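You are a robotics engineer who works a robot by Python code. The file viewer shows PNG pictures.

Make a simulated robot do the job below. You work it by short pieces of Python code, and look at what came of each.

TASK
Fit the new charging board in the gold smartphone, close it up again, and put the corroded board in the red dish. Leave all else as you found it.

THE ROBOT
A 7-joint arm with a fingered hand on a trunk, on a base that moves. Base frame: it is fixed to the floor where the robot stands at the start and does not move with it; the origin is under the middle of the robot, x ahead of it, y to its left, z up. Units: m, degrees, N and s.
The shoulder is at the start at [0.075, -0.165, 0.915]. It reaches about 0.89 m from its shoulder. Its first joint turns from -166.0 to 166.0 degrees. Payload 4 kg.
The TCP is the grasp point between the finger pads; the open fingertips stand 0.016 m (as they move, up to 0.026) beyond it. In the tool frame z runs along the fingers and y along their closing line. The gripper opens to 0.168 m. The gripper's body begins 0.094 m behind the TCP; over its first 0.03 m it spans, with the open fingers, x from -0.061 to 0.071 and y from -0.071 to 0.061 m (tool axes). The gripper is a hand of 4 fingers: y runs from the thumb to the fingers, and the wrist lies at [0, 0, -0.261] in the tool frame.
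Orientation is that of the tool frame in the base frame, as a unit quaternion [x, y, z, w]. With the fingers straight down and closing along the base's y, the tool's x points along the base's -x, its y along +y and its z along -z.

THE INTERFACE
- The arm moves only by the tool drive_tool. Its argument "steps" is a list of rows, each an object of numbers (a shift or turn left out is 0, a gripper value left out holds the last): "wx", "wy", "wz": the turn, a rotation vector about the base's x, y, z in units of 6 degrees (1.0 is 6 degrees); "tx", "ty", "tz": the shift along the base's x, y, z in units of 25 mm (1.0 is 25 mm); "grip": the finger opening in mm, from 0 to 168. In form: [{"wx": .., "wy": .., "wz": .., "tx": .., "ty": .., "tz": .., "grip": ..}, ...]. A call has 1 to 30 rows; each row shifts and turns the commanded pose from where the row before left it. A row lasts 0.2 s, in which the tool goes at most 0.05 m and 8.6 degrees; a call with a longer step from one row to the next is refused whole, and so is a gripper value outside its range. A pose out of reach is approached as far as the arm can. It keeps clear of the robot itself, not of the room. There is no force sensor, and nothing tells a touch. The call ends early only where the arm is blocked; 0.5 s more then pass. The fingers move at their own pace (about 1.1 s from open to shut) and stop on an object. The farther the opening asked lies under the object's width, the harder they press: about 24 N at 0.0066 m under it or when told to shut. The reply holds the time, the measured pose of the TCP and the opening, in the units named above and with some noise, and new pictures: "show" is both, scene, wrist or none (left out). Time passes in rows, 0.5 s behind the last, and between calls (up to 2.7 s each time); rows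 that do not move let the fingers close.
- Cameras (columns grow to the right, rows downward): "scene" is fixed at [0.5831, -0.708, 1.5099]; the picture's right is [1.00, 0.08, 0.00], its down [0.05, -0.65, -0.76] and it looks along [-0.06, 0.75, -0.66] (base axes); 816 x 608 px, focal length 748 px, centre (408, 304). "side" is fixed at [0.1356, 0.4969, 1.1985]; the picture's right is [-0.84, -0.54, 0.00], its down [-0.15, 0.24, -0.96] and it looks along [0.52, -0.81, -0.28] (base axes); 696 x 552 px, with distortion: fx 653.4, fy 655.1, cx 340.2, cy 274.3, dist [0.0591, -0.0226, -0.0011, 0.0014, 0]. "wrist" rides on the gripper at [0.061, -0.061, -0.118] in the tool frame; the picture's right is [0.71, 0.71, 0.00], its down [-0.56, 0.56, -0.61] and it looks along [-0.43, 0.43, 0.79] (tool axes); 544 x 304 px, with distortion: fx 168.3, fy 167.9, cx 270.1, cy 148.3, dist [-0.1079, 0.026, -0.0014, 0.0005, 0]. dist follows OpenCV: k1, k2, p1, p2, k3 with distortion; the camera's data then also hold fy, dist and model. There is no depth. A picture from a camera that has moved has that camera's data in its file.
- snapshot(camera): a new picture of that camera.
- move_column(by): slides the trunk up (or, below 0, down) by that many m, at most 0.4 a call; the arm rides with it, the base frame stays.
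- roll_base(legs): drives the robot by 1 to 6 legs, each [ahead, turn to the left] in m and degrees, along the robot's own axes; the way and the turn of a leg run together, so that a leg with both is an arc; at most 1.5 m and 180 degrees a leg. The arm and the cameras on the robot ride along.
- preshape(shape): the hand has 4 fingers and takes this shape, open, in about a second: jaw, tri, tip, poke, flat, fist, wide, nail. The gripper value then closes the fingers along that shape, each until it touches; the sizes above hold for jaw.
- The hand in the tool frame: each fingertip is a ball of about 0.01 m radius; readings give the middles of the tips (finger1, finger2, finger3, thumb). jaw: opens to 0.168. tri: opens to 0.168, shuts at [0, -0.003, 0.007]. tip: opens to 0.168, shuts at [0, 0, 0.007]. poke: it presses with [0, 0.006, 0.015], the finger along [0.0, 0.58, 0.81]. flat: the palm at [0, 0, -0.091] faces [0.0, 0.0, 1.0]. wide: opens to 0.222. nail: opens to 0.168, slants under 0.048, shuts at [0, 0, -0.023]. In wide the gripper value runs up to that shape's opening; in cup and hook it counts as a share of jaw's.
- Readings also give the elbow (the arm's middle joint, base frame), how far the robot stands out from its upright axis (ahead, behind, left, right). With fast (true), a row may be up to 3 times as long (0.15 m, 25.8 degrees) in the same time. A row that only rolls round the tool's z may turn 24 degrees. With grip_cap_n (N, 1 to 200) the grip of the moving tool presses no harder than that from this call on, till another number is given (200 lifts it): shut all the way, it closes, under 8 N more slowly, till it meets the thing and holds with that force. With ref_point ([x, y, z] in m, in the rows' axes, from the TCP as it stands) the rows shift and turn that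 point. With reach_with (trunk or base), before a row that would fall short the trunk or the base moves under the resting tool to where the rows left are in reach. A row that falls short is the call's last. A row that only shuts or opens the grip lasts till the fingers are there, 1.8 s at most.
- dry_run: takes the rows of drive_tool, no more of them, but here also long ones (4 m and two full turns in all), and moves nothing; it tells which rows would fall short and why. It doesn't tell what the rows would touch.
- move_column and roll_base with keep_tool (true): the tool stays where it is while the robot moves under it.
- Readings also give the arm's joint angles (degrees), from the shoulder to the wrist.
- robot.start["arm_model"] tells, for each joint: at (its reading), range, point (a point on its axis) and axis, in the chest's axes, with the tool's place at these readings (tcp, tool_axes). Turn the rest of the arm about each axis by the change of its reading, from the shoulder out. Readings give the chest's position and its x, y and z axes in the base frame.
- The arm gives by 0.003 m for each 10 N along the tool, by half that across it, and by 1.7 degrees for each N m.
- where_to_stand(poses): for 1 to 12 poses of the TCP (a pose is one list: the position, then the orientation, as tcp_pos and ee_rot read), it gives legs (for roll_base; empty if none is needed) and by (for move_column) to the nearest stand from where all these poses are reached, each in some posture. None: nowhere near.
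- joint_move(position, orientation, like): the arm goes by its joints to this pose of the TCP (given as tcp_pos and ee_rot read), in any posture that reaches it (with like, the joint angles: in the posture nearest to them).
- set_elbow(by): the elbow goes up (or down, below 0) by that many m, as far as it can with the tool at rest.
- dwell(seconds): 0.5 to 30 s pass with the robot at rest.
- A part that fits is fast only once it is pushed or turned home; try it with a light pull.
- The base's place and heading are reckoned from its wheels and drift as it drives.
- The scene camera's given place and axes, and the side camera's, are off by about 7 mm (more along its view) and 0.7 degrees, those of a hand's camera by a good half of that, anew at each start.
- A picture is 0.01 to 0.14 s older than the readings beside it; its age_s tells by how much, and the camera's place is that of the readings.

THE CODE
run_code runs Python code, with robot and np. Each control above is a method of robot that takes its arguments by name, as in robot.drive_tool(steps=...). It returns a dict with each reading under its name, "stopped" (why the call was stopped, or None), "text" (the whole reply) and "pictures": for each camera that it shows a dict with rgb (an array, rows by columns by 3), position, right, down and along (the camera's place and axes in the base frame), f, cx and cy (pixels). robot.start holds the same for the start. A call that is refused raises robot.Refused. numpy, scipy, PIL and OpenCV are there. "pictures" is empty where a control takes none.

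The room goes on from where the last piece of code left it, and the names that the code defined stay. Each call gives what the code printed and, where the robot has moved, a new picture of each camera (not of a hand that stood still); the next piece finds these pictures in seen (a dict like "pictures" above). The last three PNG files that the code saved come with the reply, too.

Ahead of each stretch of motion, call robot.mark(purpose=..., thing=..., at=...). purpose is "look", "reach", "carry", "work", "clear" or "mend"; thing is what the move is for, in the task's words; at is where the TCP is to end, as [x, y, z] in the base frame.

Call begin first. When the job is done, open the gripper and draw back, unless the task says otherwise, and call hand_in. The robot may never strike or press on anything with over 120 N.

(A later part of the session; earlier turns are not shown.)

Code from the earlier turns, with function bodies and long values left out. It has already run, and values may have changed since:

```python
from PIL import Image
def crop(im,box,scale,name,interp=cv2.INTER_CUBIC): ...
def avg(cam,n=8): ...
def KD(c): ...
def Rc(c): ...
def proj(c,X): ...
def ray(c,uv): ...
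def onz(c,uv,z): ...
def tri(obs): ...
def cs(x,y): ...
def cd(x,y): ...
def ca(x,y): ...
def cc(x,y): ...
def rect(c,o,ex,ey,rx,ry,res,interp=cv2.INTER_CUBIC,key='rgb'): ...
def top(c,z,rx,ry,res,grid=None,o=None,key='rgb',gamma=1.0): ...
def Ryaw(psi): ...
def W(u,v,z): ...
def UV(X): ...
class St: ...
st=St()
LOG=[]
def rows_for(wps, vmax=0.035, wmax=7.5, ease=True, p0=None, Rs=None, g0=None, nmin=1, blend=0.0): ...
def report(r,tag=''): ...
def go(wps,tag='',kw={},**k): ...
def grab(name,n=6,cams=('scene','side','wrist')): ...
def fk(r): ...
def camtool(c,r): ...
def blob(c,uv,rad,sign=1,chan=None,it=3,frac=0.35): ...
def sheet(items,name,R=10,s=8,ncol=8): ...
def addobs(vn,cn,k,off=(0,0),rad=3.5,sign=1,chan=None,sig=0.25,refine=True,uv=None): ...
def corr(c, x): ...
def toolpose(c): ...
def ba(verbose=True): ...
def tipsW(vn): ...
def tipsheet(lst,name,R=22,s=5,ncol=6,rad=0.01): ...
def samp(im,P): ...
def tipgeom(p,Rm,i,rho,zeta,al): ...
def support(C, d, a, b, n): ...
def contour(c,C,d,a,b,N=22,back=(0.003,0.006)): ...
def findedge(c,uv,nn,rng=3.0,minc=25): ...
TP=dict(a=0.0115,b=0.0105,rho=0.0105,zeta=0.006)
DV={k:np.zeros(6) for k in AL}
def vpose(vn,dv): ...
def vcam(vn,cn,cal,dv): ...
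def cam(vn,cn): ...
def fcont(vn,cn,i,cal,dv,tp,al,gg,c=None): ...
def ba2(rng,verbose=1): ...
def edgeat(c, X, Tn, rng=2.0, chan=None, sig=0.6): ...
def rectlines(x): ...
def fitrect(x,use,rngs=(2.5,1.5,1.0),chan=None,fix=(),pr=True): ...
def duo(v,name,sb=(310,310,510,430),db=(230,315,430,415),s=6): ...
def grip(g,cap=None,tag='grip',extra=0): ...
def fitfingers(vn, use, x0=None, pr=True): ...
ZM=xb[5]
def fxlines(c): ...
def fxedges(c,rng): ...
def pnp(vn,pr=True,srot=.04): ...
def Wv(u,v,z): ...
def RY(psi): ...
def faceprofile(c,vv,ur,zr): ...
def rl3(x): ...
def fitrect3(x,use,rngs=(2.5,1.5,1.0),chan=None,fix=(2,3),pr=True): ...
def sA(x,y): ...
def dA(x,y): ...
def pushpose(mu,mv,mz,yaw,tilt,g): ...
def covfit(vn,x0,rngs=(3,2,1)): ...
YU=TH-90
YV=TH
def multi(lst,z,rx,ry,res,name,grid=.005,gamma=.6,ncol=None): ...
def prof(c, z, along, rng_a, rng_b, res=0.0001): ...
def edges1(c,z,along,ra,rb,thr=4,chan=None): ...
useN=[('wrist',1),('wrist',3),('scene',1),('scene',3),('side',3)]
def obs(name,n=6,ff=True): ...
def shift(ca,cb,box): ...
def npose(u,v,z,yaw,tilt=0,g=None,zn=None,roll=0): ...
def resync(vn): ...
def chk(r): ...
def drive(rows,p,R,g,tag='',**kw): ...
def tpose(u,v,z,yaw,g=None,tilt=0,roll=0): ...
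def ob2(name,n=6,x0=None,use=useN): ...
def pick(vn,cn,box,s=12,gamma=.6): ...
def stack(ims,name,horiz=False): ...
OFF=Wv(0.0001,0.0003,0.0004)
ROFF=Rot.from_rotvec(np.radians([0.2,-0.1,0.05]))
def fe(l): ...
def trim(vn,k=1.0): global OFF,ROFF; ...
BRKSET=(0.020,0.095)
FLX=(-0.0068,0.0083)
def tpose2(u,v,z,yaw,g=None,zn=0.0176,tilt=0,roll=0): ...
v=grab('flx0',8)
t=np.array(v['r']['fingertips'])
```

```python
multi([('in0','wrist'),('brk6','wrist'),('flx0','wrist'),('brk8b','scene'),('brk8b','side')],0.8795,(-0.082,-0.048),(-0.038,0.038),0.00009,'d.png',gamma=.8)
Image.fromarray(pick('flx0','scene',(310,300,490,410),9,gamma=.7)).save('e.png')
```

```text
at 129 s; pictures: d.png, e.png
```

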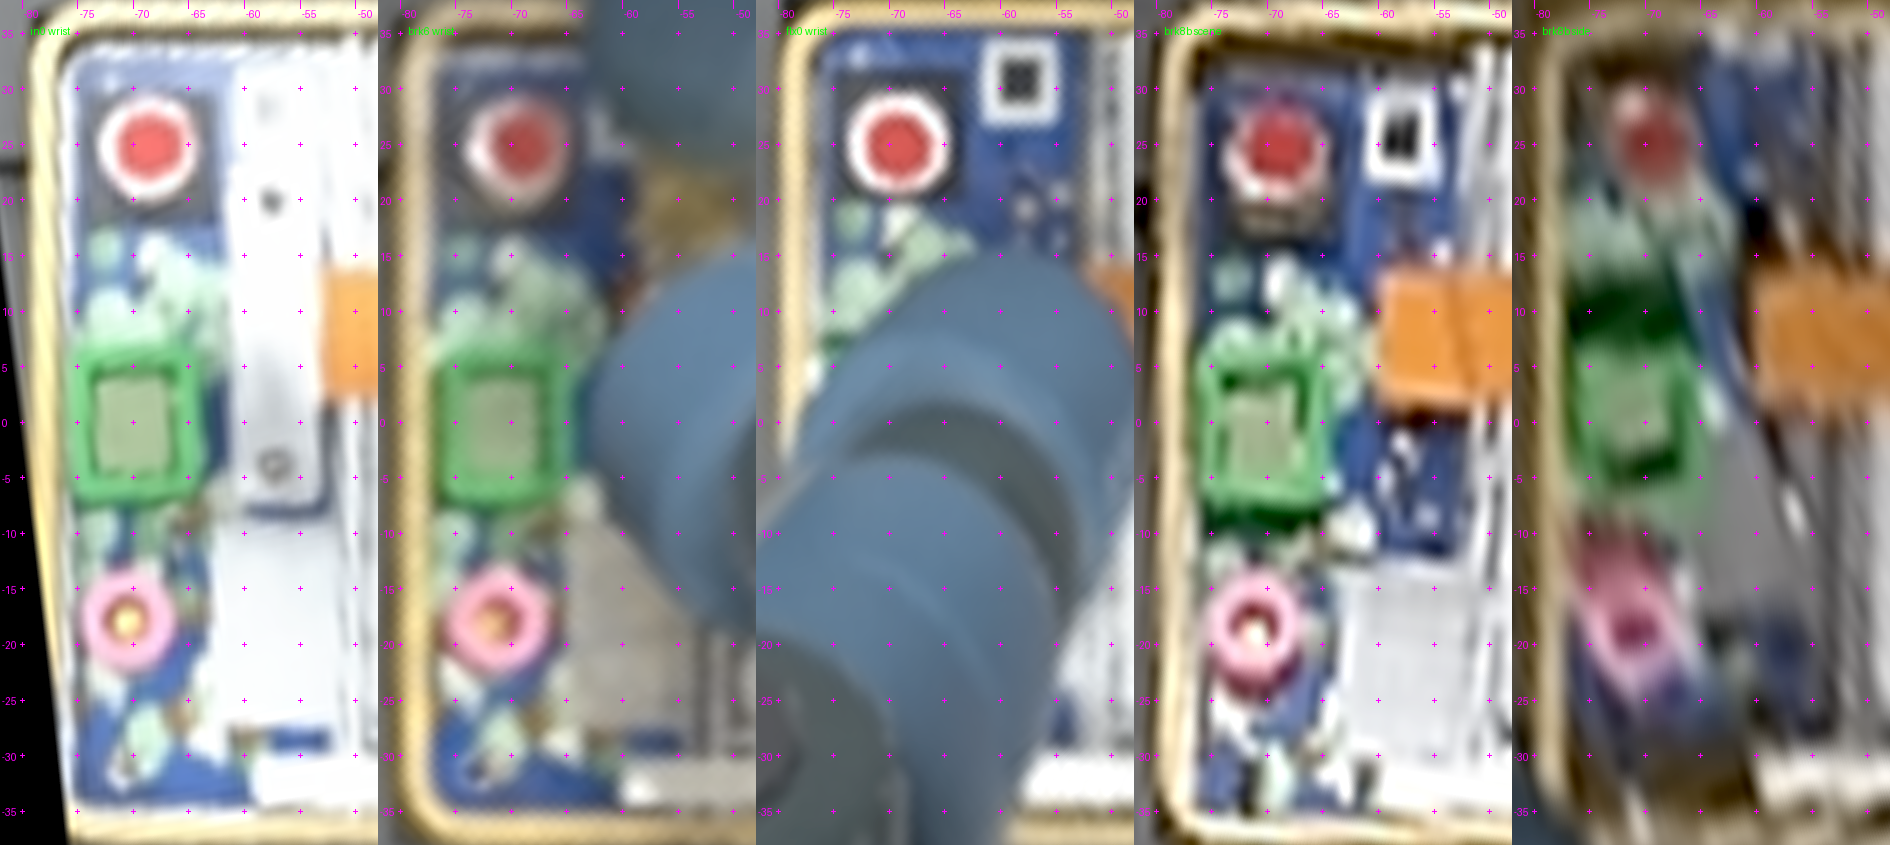

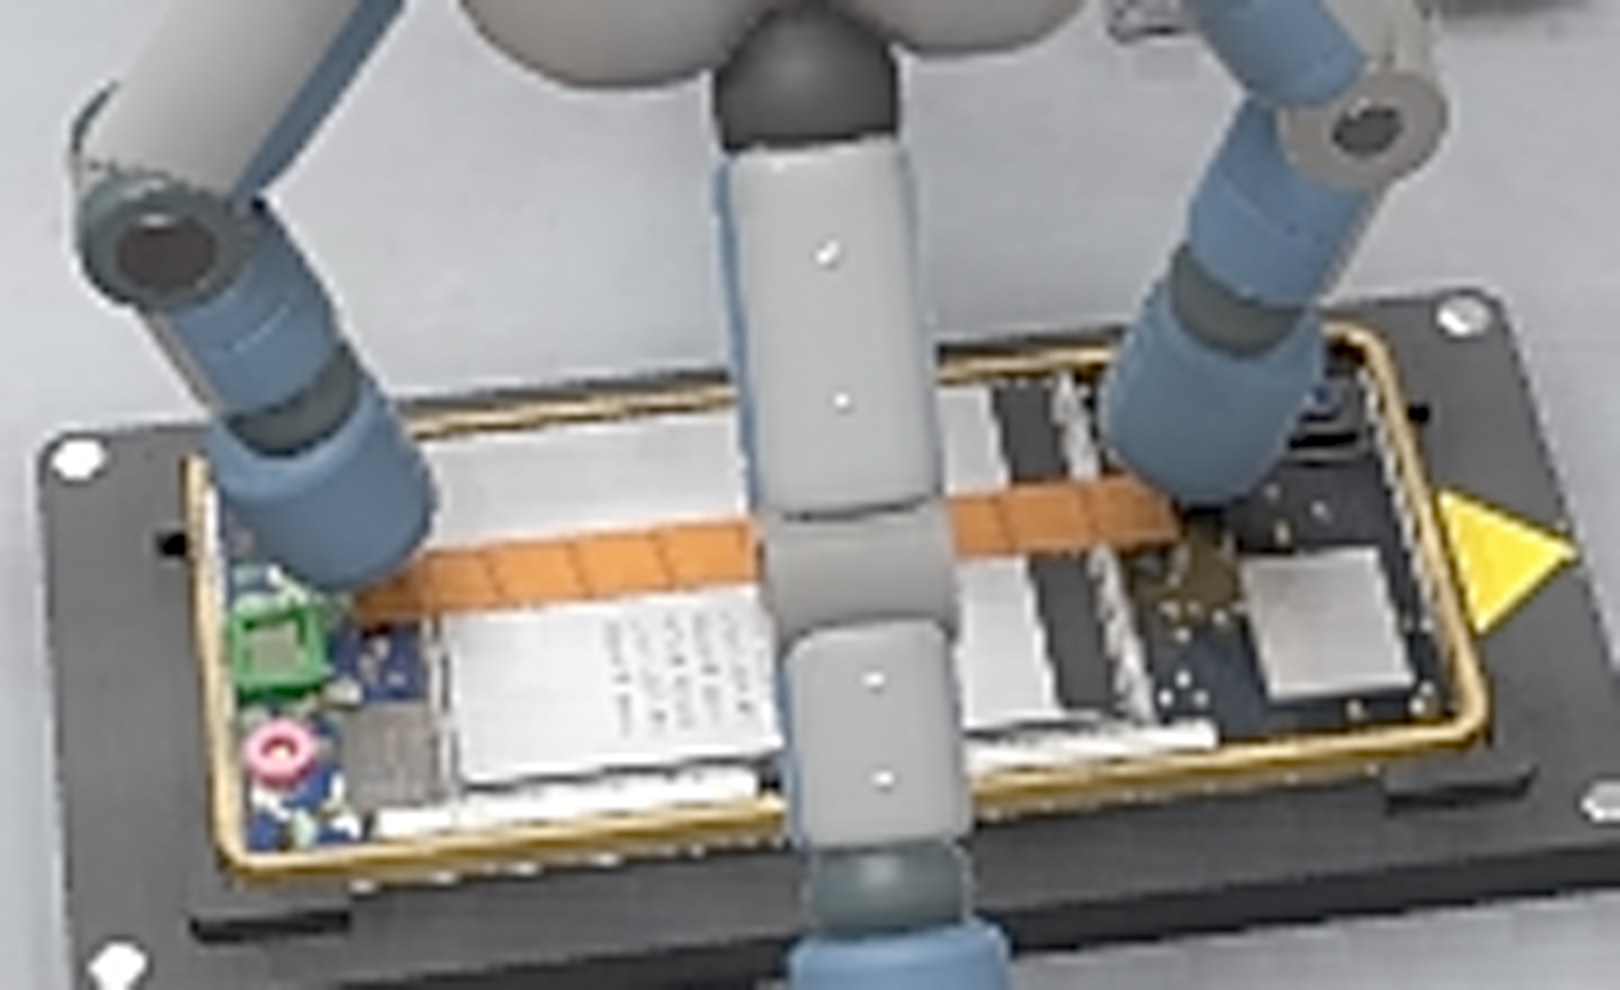

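```python
trim('flx0')
ZT2=0.0182
def tpose2(u,v,z,yaw,g=None,zn=None,tilt=0,roll=0): return npose(u,v,z,yaw,tilt,g,ZT2 if zn is None else zn,roll)
go([tpose2(-0.0062,0.0090,0.882,YU,89.1),tpose2(-0.0062,0.0090,0.8776,YU,89.1)],'down',nmin=4)
def ob3(name,n=8,tilt=-22):
    v=grab(name,n); pnp(name); t=np.array(v['r']['fingertips'])
    fitfingers(name,useN,x0=[(t[1,1]-t[3,1])/2+0.0028,0.007,np.radians(tilt)]); return v
v=ob3('flx1')
```

```text
OFF [-1.14 -0.03  1.63] [ 0.02  0.2  -0.18]
down t 130.3 stop None uvz [ -7.2   7.9 896.4] err [ 0.17 -1.11 -1.03] rot [-0.24  0.27 -0.09] open 0.0884
   tips [[123.8, 0.4, -13.0], [-0.4, 53.5, 6.4], [-124.4, 0.0, -13.3], [1.4, -53.6, 7.6]]
   j [1.6, 15.0, 0.2, 117.1, 0.8, 63.0, -29.9]
flx1 n [('+u', 16), ('-u', 20), ('+v', 23), ('-v', 22)] rms 0.17 dv [0.01 0.   0.03] [-1.2 -1.1  0.5] sd [0.08 0.09 0.14] 
    TCP [ -6.7    7.78 896.68] -cmd [ 0.64 -1.19 -0.75] rot [-0.3   0.23 -0.15]
flx1 1 rho 56.8 zeta 7.0 tilt -18.6 n 40 rms 0.31 read [-0.4 53.5  6.4] C [ 50.    7.4 889.2]
flx1 3 rho 56.7 zeta 7.0 tilt -19.9 n 56 rms 0.28 read [  1.4 -53.6   7.6] C [-63.4   8.1 890.1]
at 130 s; pictures: scene, wrist, side
```

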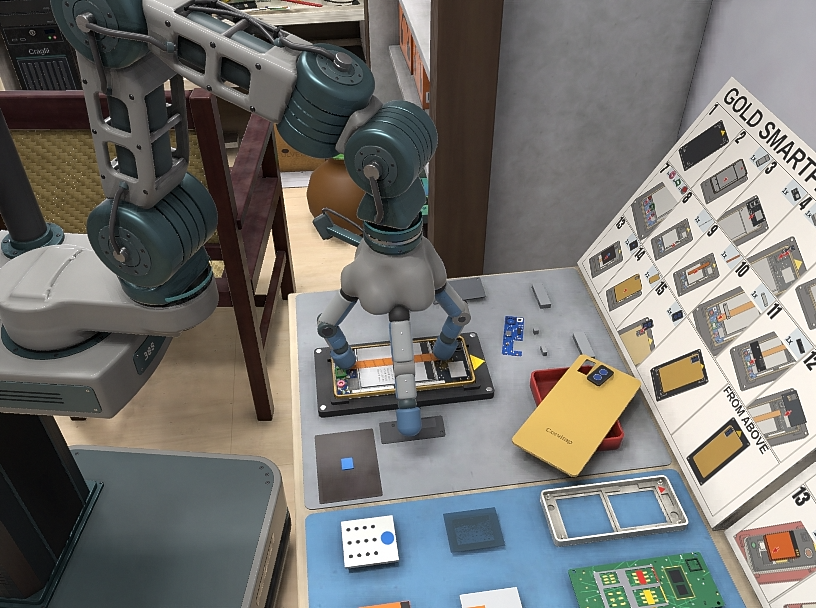

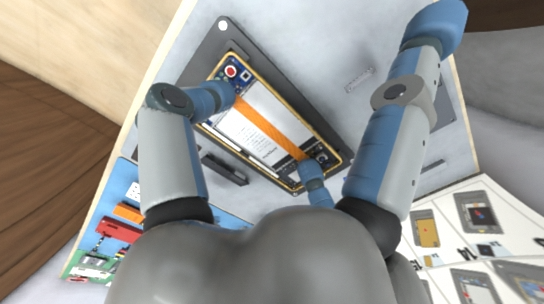

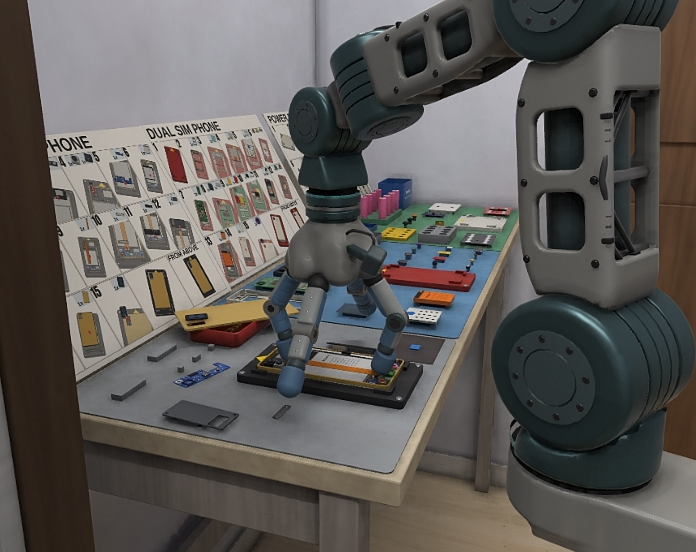

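```python
grip(70,cap=6,extra=2)
v=ob3('flx2')
```

```text
grip t 132.0 stop None uvz [ -6.1   8.1 897.7] err [ 1.26 -0.85  0.27] rot [-0.33  0.34 -0.09] open 0.0818
   tips [[105.3, 0.7, 1.0], [-0.6, 50.0, 6.5], [-104.3, -0.8, 0.7], [0.0, -51.1, 6.9]]
   j [1.6, 15.0, 0.1, 117.2, 0.8, 63.0, -29.8]
flx2 n [('+u', 10), ('-u', 19), ('+v', 22), ('-v', 21)] rms 0.14 dv [0.01 0.   0.02] [-1.2 -1.   0.4] sd [0.08 0.1  0.16] 
    TCP [ -6.73   8.44 896.45] -cmd [ 0.61 -0.53 -0.98] rot [-0.3   0.25 -0.11]
flx2 1 rho 53.6 zeta 7.3 tilt -18.3 n 37 rms 0.33 read [-0.6 50.   6.5] C [ 46.8   8.1 888.7]
flx2 3 rho 53.3 zeta 7.4 tilt -25.0 n 56 rms 0.27 read [  0.  -51.1   6.9] C [-60.    8.7 889.5]
at 132 s; pictures: scene, wrist, side
```

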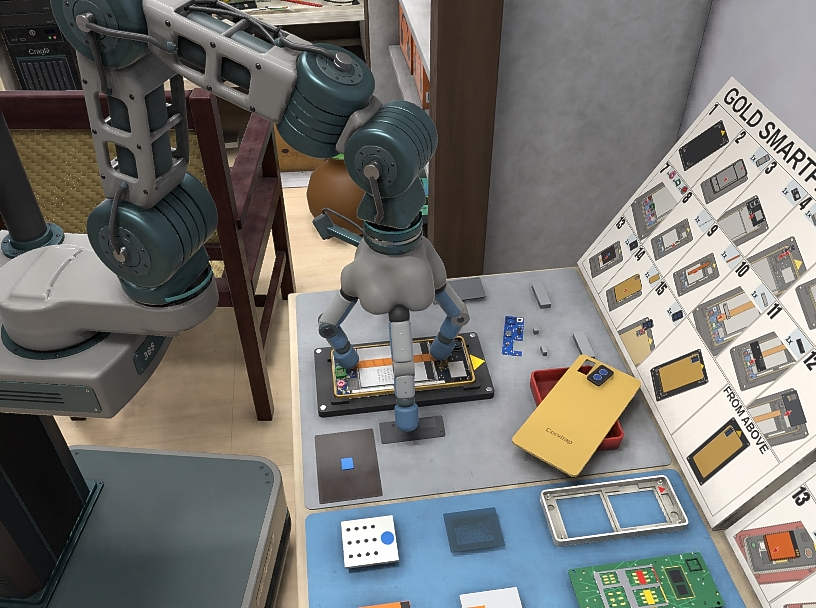

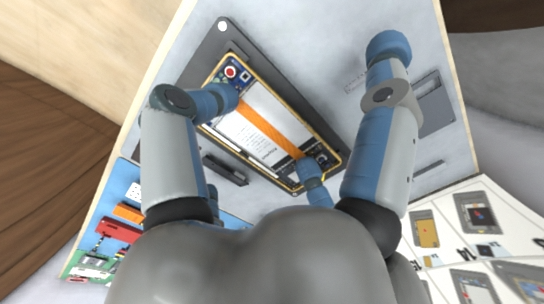

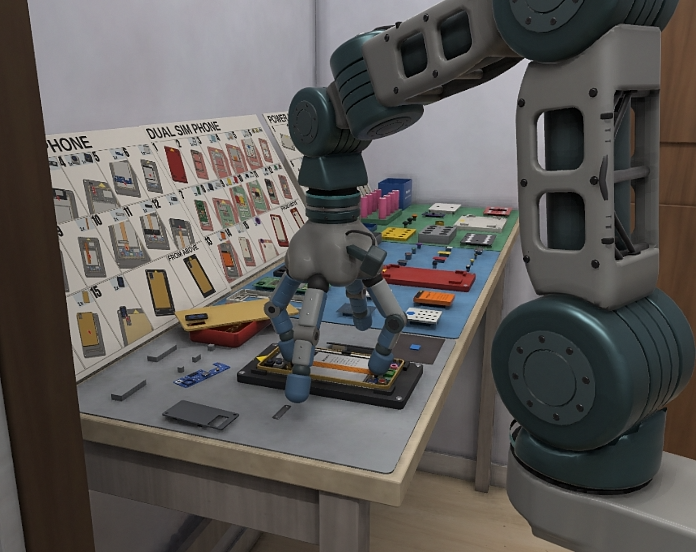

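```python
robot.mark(purpose='work',thing='orange flex ribbon',at=list(st.p+np.array([0,0,0.008])))
rows,p,R,g=rows_for([(st.p+np.array([0,0,0.008]),None,None)],nmin=7)
r=drive([dict(tx=0.)]*2+rows,p,R,g,'pull',grip_cap_n=11)
v=ob3('flx3')
Image.fromarray(np.vstack([pick('flx3','scene',(310,320,490,410),9,gamma=.7),pick('flx3','side',(240,330,420,400),9,gamma=.7)])).save('e.png')
```

```text
pull t 134.1 stop None uvz [ -6.8   9.4 905. ] err [ 0.53  0.45 -0.43] rot [-0.24  0.27 -0.09] open 0.0708
   tips [[124.0, 0.3, -12.8], [-0.2, 44.3, 5.7], [-124.1, -0.7, -12.0], [-0.4, -44.9, 7.1]]
   j [1.6, 14.9, -0.5, 116.2, 0.9, 64.5, -29.8]
flx3 n [('+u', 12), ('-u', 21), ('+v', 25), ('-v', 23)] rms 0.17 dv [0.01 0.01 0.03] [-1.7 -0.9 -1.3] sd [0.08 0.09 0.15] 
    TCP [ -6.67   8.72 904.16] -cmd [ 0.67 -0.25 -1.27] rot [-0.3   0.23 -0.13]
flx3 1 rho 46.7 zeta 6.8 tilt -39.5 n 48 rms 0.34 read [-0.2 44.3  5.7] C [ 40.    8.4 897. ]
flx3 3 rho 47.6 zeta 7.3 tilt -26.3 n 67 rms 0.28 read [ -0.4 -44.9   7.1] C [-54.4   9.  897.3]
at 134 s; pictures: scene, wrist, side, e.png
```

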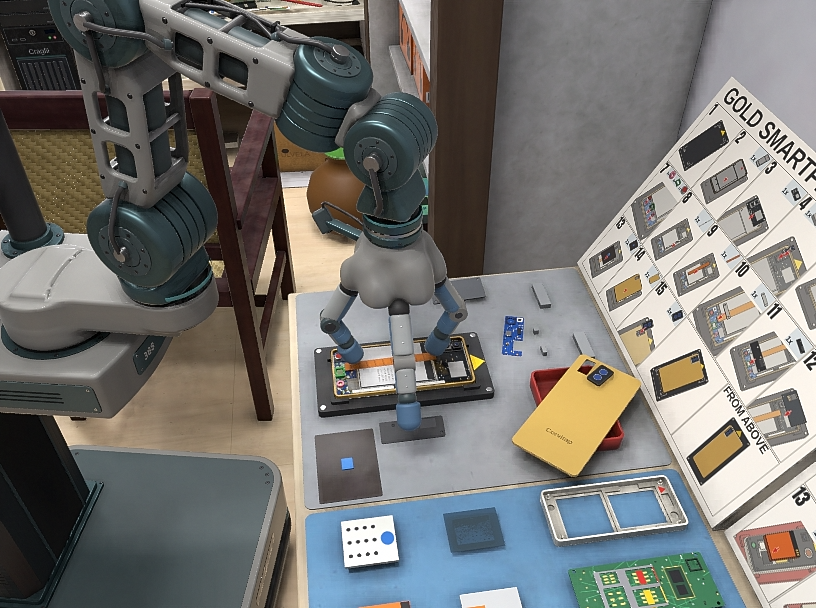

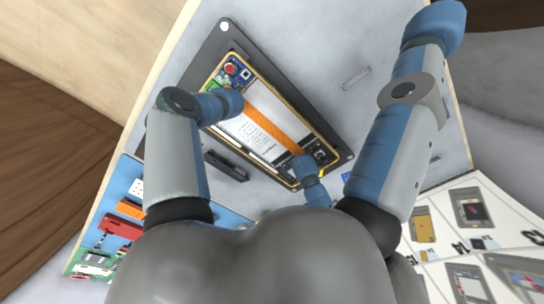

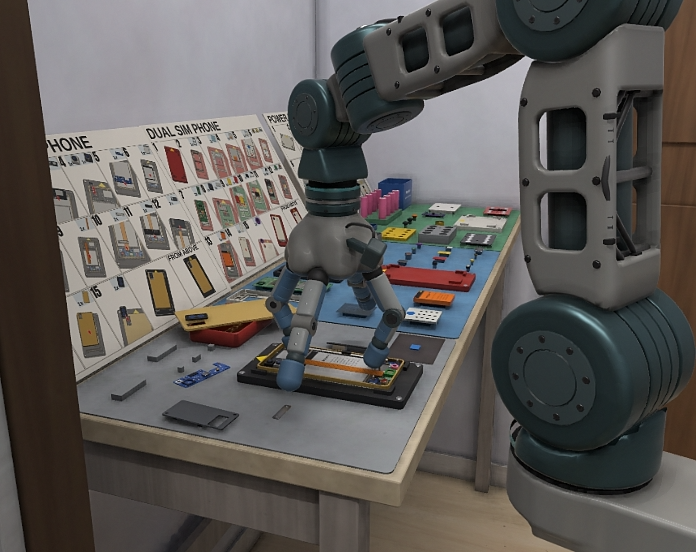

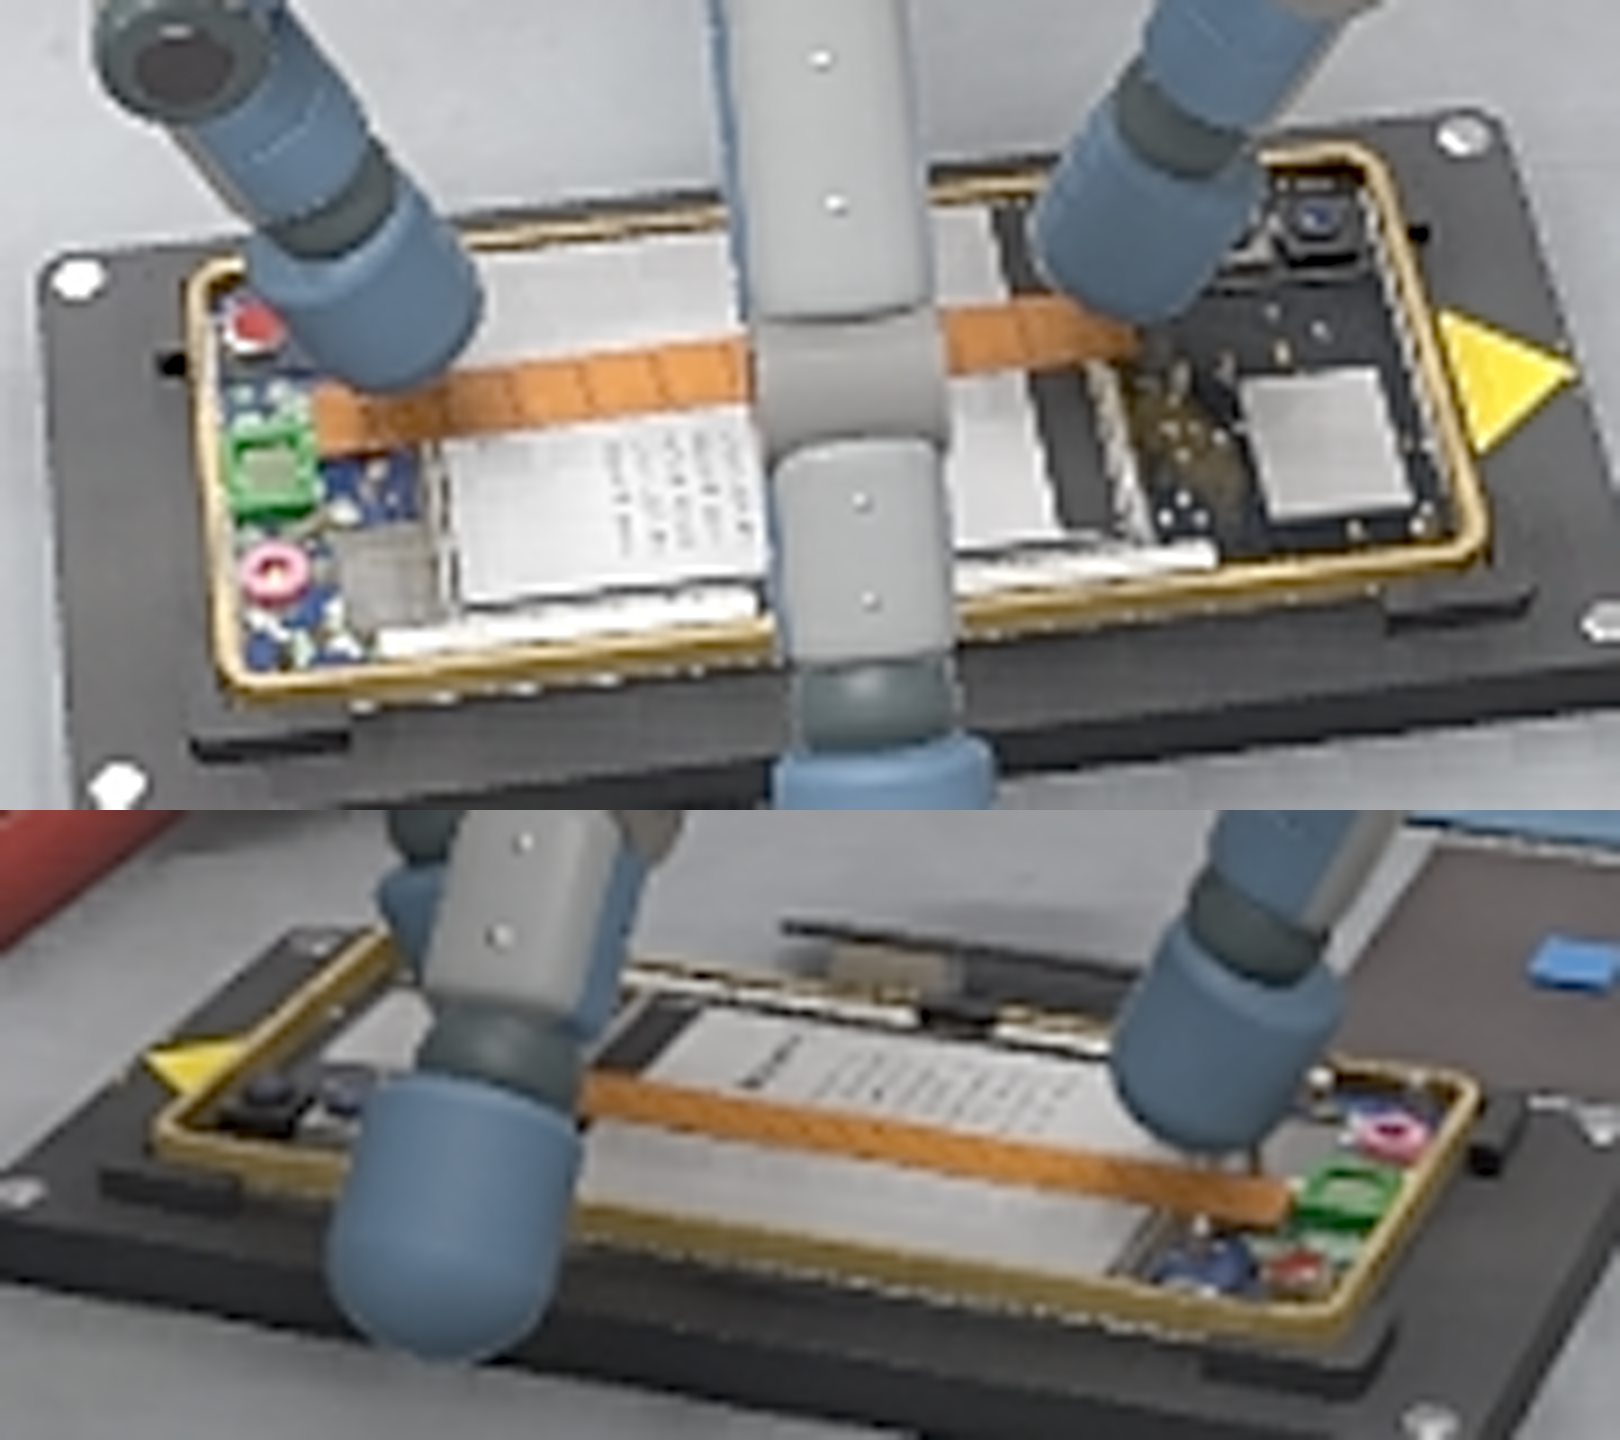

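```python
v=grab('flx3b',14); DV['flx3b']=DV['flx3']
multi([('flx3b','wrist'),('flx3b','scene'),('flx3b','side')],0.8805,(-0.08,0.06),(-0.008,0.024),0.00008,'d.png',ncol=1,gamma=.8)
```

```text
at 134 s; pictures: d.png
```

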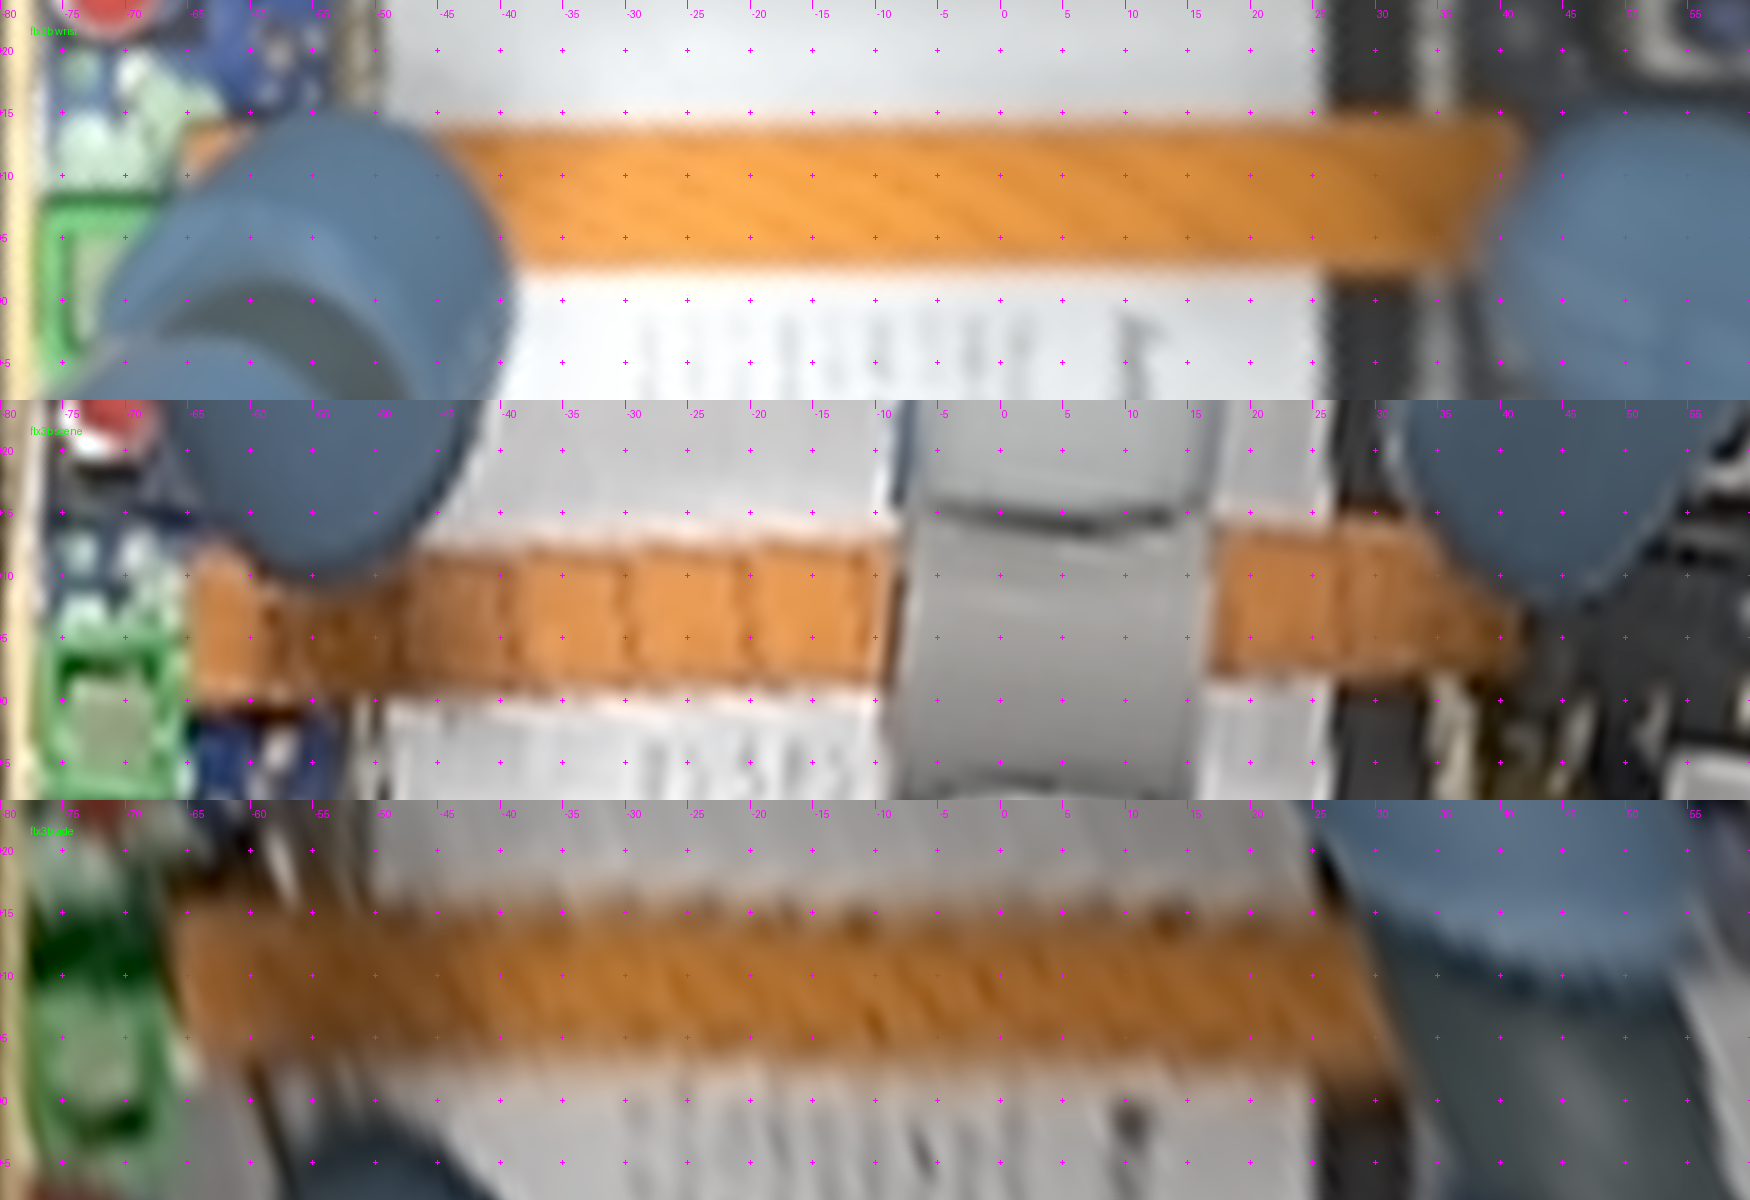

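```python
multi([('flx0','wrist'),('flx3b','wrist'),('brk8b','scene'),('flx3b','scene'),('brk8b','side'),('flx3b','side')],0.8795,(-0.082,-0.054),(-0.038,0.038),0.00009,'d.png',gamma=.8)
Image.fromarray(np.hstack([pick(v,'side',(365,345,410,392),20,gamma=.7) for v in ('brk8b','flx3b')])).save('e.png')
Image.fromarray(np.hstack([pick(v,'wrist',(210,50,260,100),18,gamma=.9) for v in ('flx0','flx3b')])).save('f.png')
```

```text
at 134 s; pictures: d.png, e.png, f.png
```

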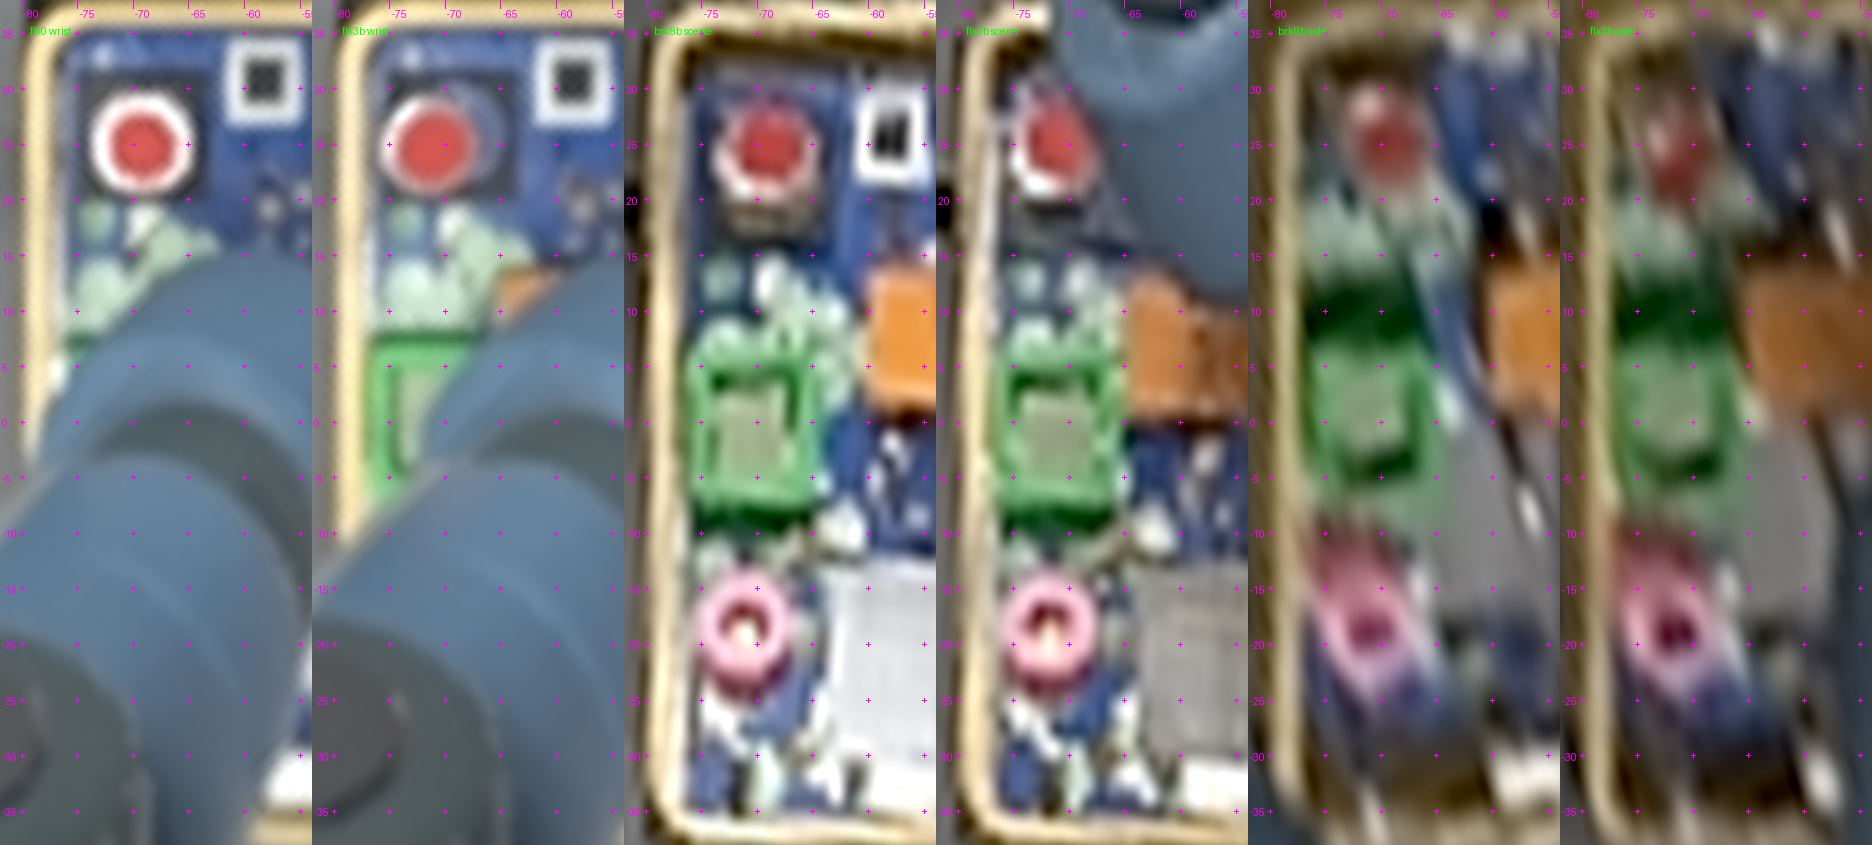

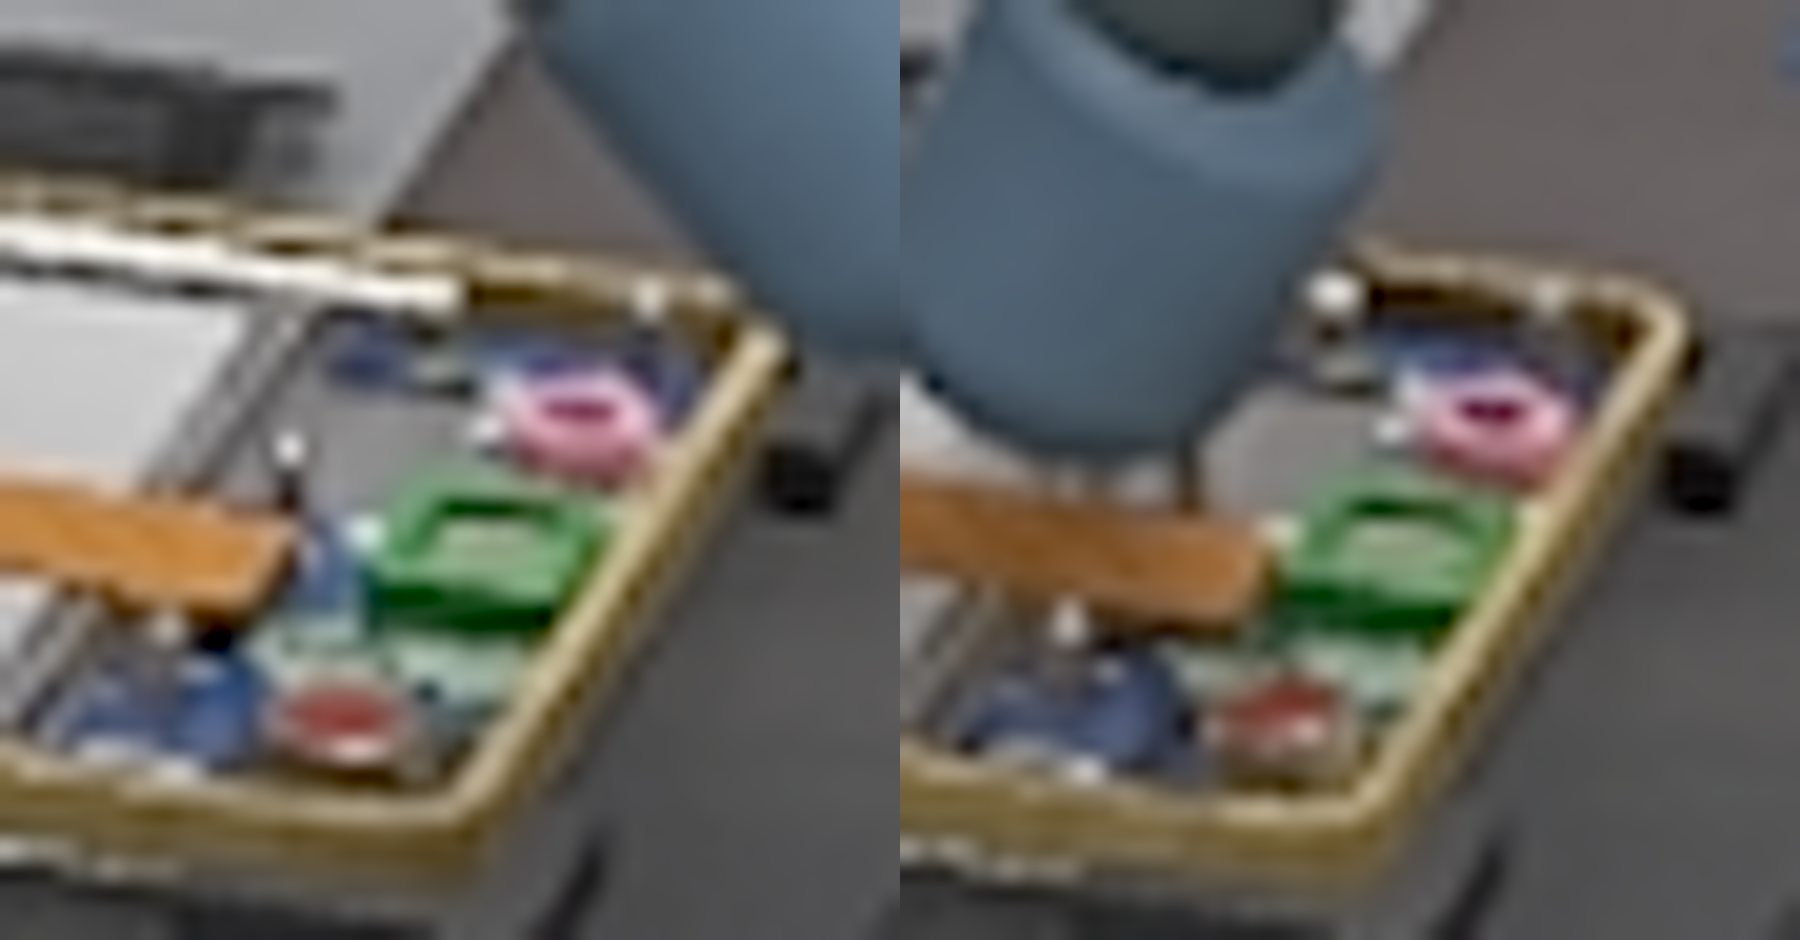

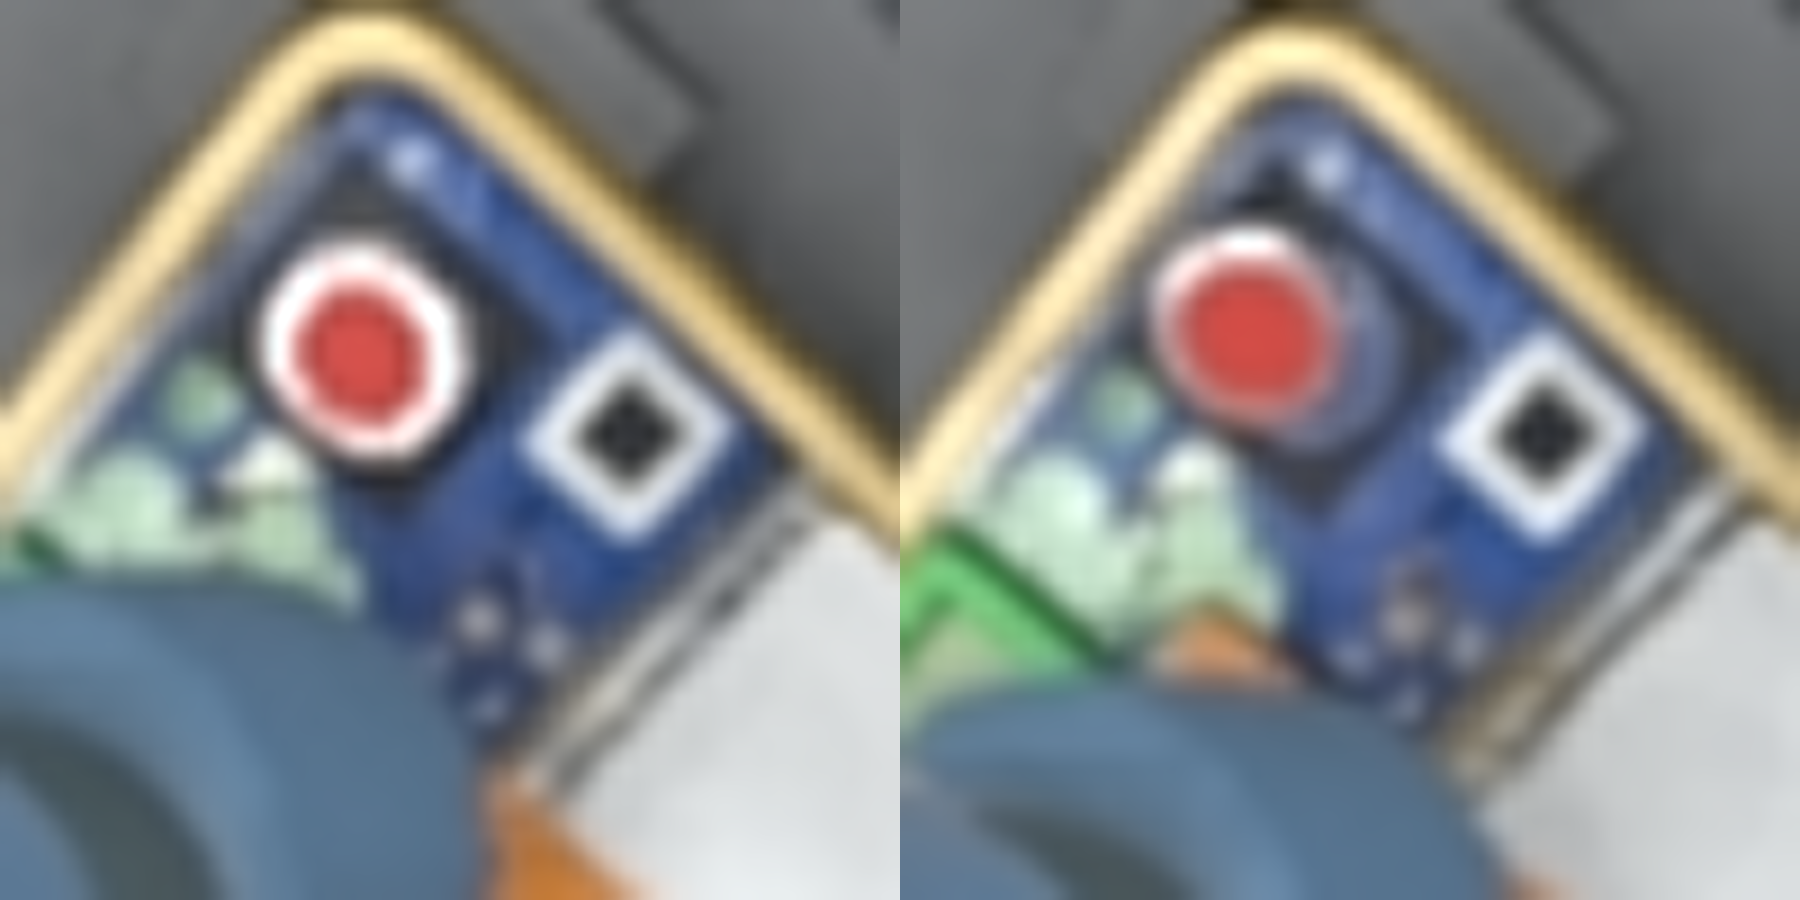

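```python
OR=[1,0,-1]
for vn in ('brk8b','flx3b'):
  for ur in ((-0.040,-0.030),(-0.022,-0.014),(0.018,0.025)):
    out={}
    for cn in ('wrist','scene','side'):
        e=fe(edges1(cam(vn,cn),0.880,'u',ur,(-0.004,0.020),thr=10,chan=OR)) if True else None
        out[cn]=e
    print(vn,ur,out)
```

```text
brk8b (-0.04, -0.03) {'wrist': [(2.1, 88), (13.8, -81)], 'scene': [(1.5, 43), (13.0, -42)], 'side': [(2.5, 17), (14.8, -17)]}
brk8b (-0.022, -0.014) {'wrist': [(2.0, 78), (13.8, -81)], 'scene': [(1.5, 40), (13.2, -45)], 'side': [(2.7, 18), (14.8, -18)]}
brk8b (0.018, 0.025) {'wrist': [(2.1, 72), (13.8, -69)], 'scene': [(1.5, 39), (13.1, -38)], 'side': [(2.5, 17), (14.6, -17)]}
flx3b (-0.04, -0.03) {'wrist': [(1.8, 53), (13.6, -53)], 'scene': [(1.1, 33), (12.9, -31)], 'side': [(2.1, 16), (14.3, -16)]}
flx3b (-0.022, -0.014) {'wrist': [(1.9, 65), (13.8, -57)], 'scene': [(1.6, 35), (13.4, -36)], 'side': [(1.8, 18), (13.9, -18)]}
flx3b (0.018, 0.025) {'wrist': [(2.4, 40), (14.0, -41)], 'scene': [(2.7, 26), (14.3, -27)], 'side': [(1.0, 13), (13.3, -12)]}
at 134 s; pictures: none, as the robot has not moved
```

```python
trim('flx3')
for ro in (0.9,-0.9):
    p,R,_=tpose2(-0.0112,0.0099,0.8782,YU-1.5,roll=ro); R=ROFF.inv()*R; p=p-OFF
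    print(ro,UV(p+R.apply([0,0.056,ZT2]))*1000,UV(p+R.apply([0,-0.056,ZT2]))*1000)
```

```text
OFF [-0.67  0.25  1.27] [ 0.3  -0.23  0.13]
0.9 [ 44.7739   8.4343 877.3204] [-67.1739  11.3657 879.0796]
-0.9 [ 44.7739   8.4343 879.0796] [-67.1739  11.3657 877.3204]
at 134 s; pictures: none, as the robot has not moved
```

```python
tg=tpose2(-0.0115,0.0099,0.8782,YU-1.5,89,roll=-0.9)
robot.mark(purpose='mend',thing='orange flex ribbon',at=list(tg[0]))
go([tpose2(-0.0115,0.0099,0.8835,YU-1.5,89,roll=-0.9)],'open',nmin=3)
go([tg],'down',nmin=4)
v=ob3('flx4')
```

```text
open t 135.0 stop None uvz [-11.6   9.7 901.7] err [ 0.88 -0.48 -1.27] rot [-0.3   0.07 -0.11] open 0.0878
   tips [[124.0, 0.3, -12.8], [0.1, 52.8, 5.4], [-124.1, -0.7, -12.0], [-0.3, -52.9, 6.6]]
   j [1.8, 16.1, -2.4, 118.9, -1.1, 62.5, -28.3]
down t 136.0 stop None uvz [-11.    9.1 897.4] err [ 1.47 -1.03 -0.27] rot [-0.38  0.14 -0.11] open 0.0887
   tips [[124.0, 0.3, -12.8], [-0.2, 54.4, 5.4], [-124.1, -0.7, -12.0], [0.2, -53.5, 6.5]]
   j [1.9, 16.1, -2.0, 119.3, -1.0, 61.9, -28.4]
flx4 n [('+u', 12), ('-u', 18), ('+v', 21), ('-v', 21)] rms 0.16 dv [0.01 0.01 0.02] [-1.1 -0.3 -0.7] sd [0.08 0.1  0.16] 
    TCP [-11.62   9.38 897.46] -cmd [ 0.84 -0.78 -0.21] rot [-0.39  0.27 -0.14]
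flx4 1 rho 56.7 zeta 6.9 tilt -19.1 n 44 rms 0.31 read [-0.2 54.4  5.4] C [ 45.2   7.9 891.4]
flx4 3 rho 56.6 zeta 6.7 tilt -18.3 n 45 rms 0.33 read [  0.2 -53.5   6.5] C [-68.1  10.9 890. ]
at 137 s; pictures: scene, wrist, side
```

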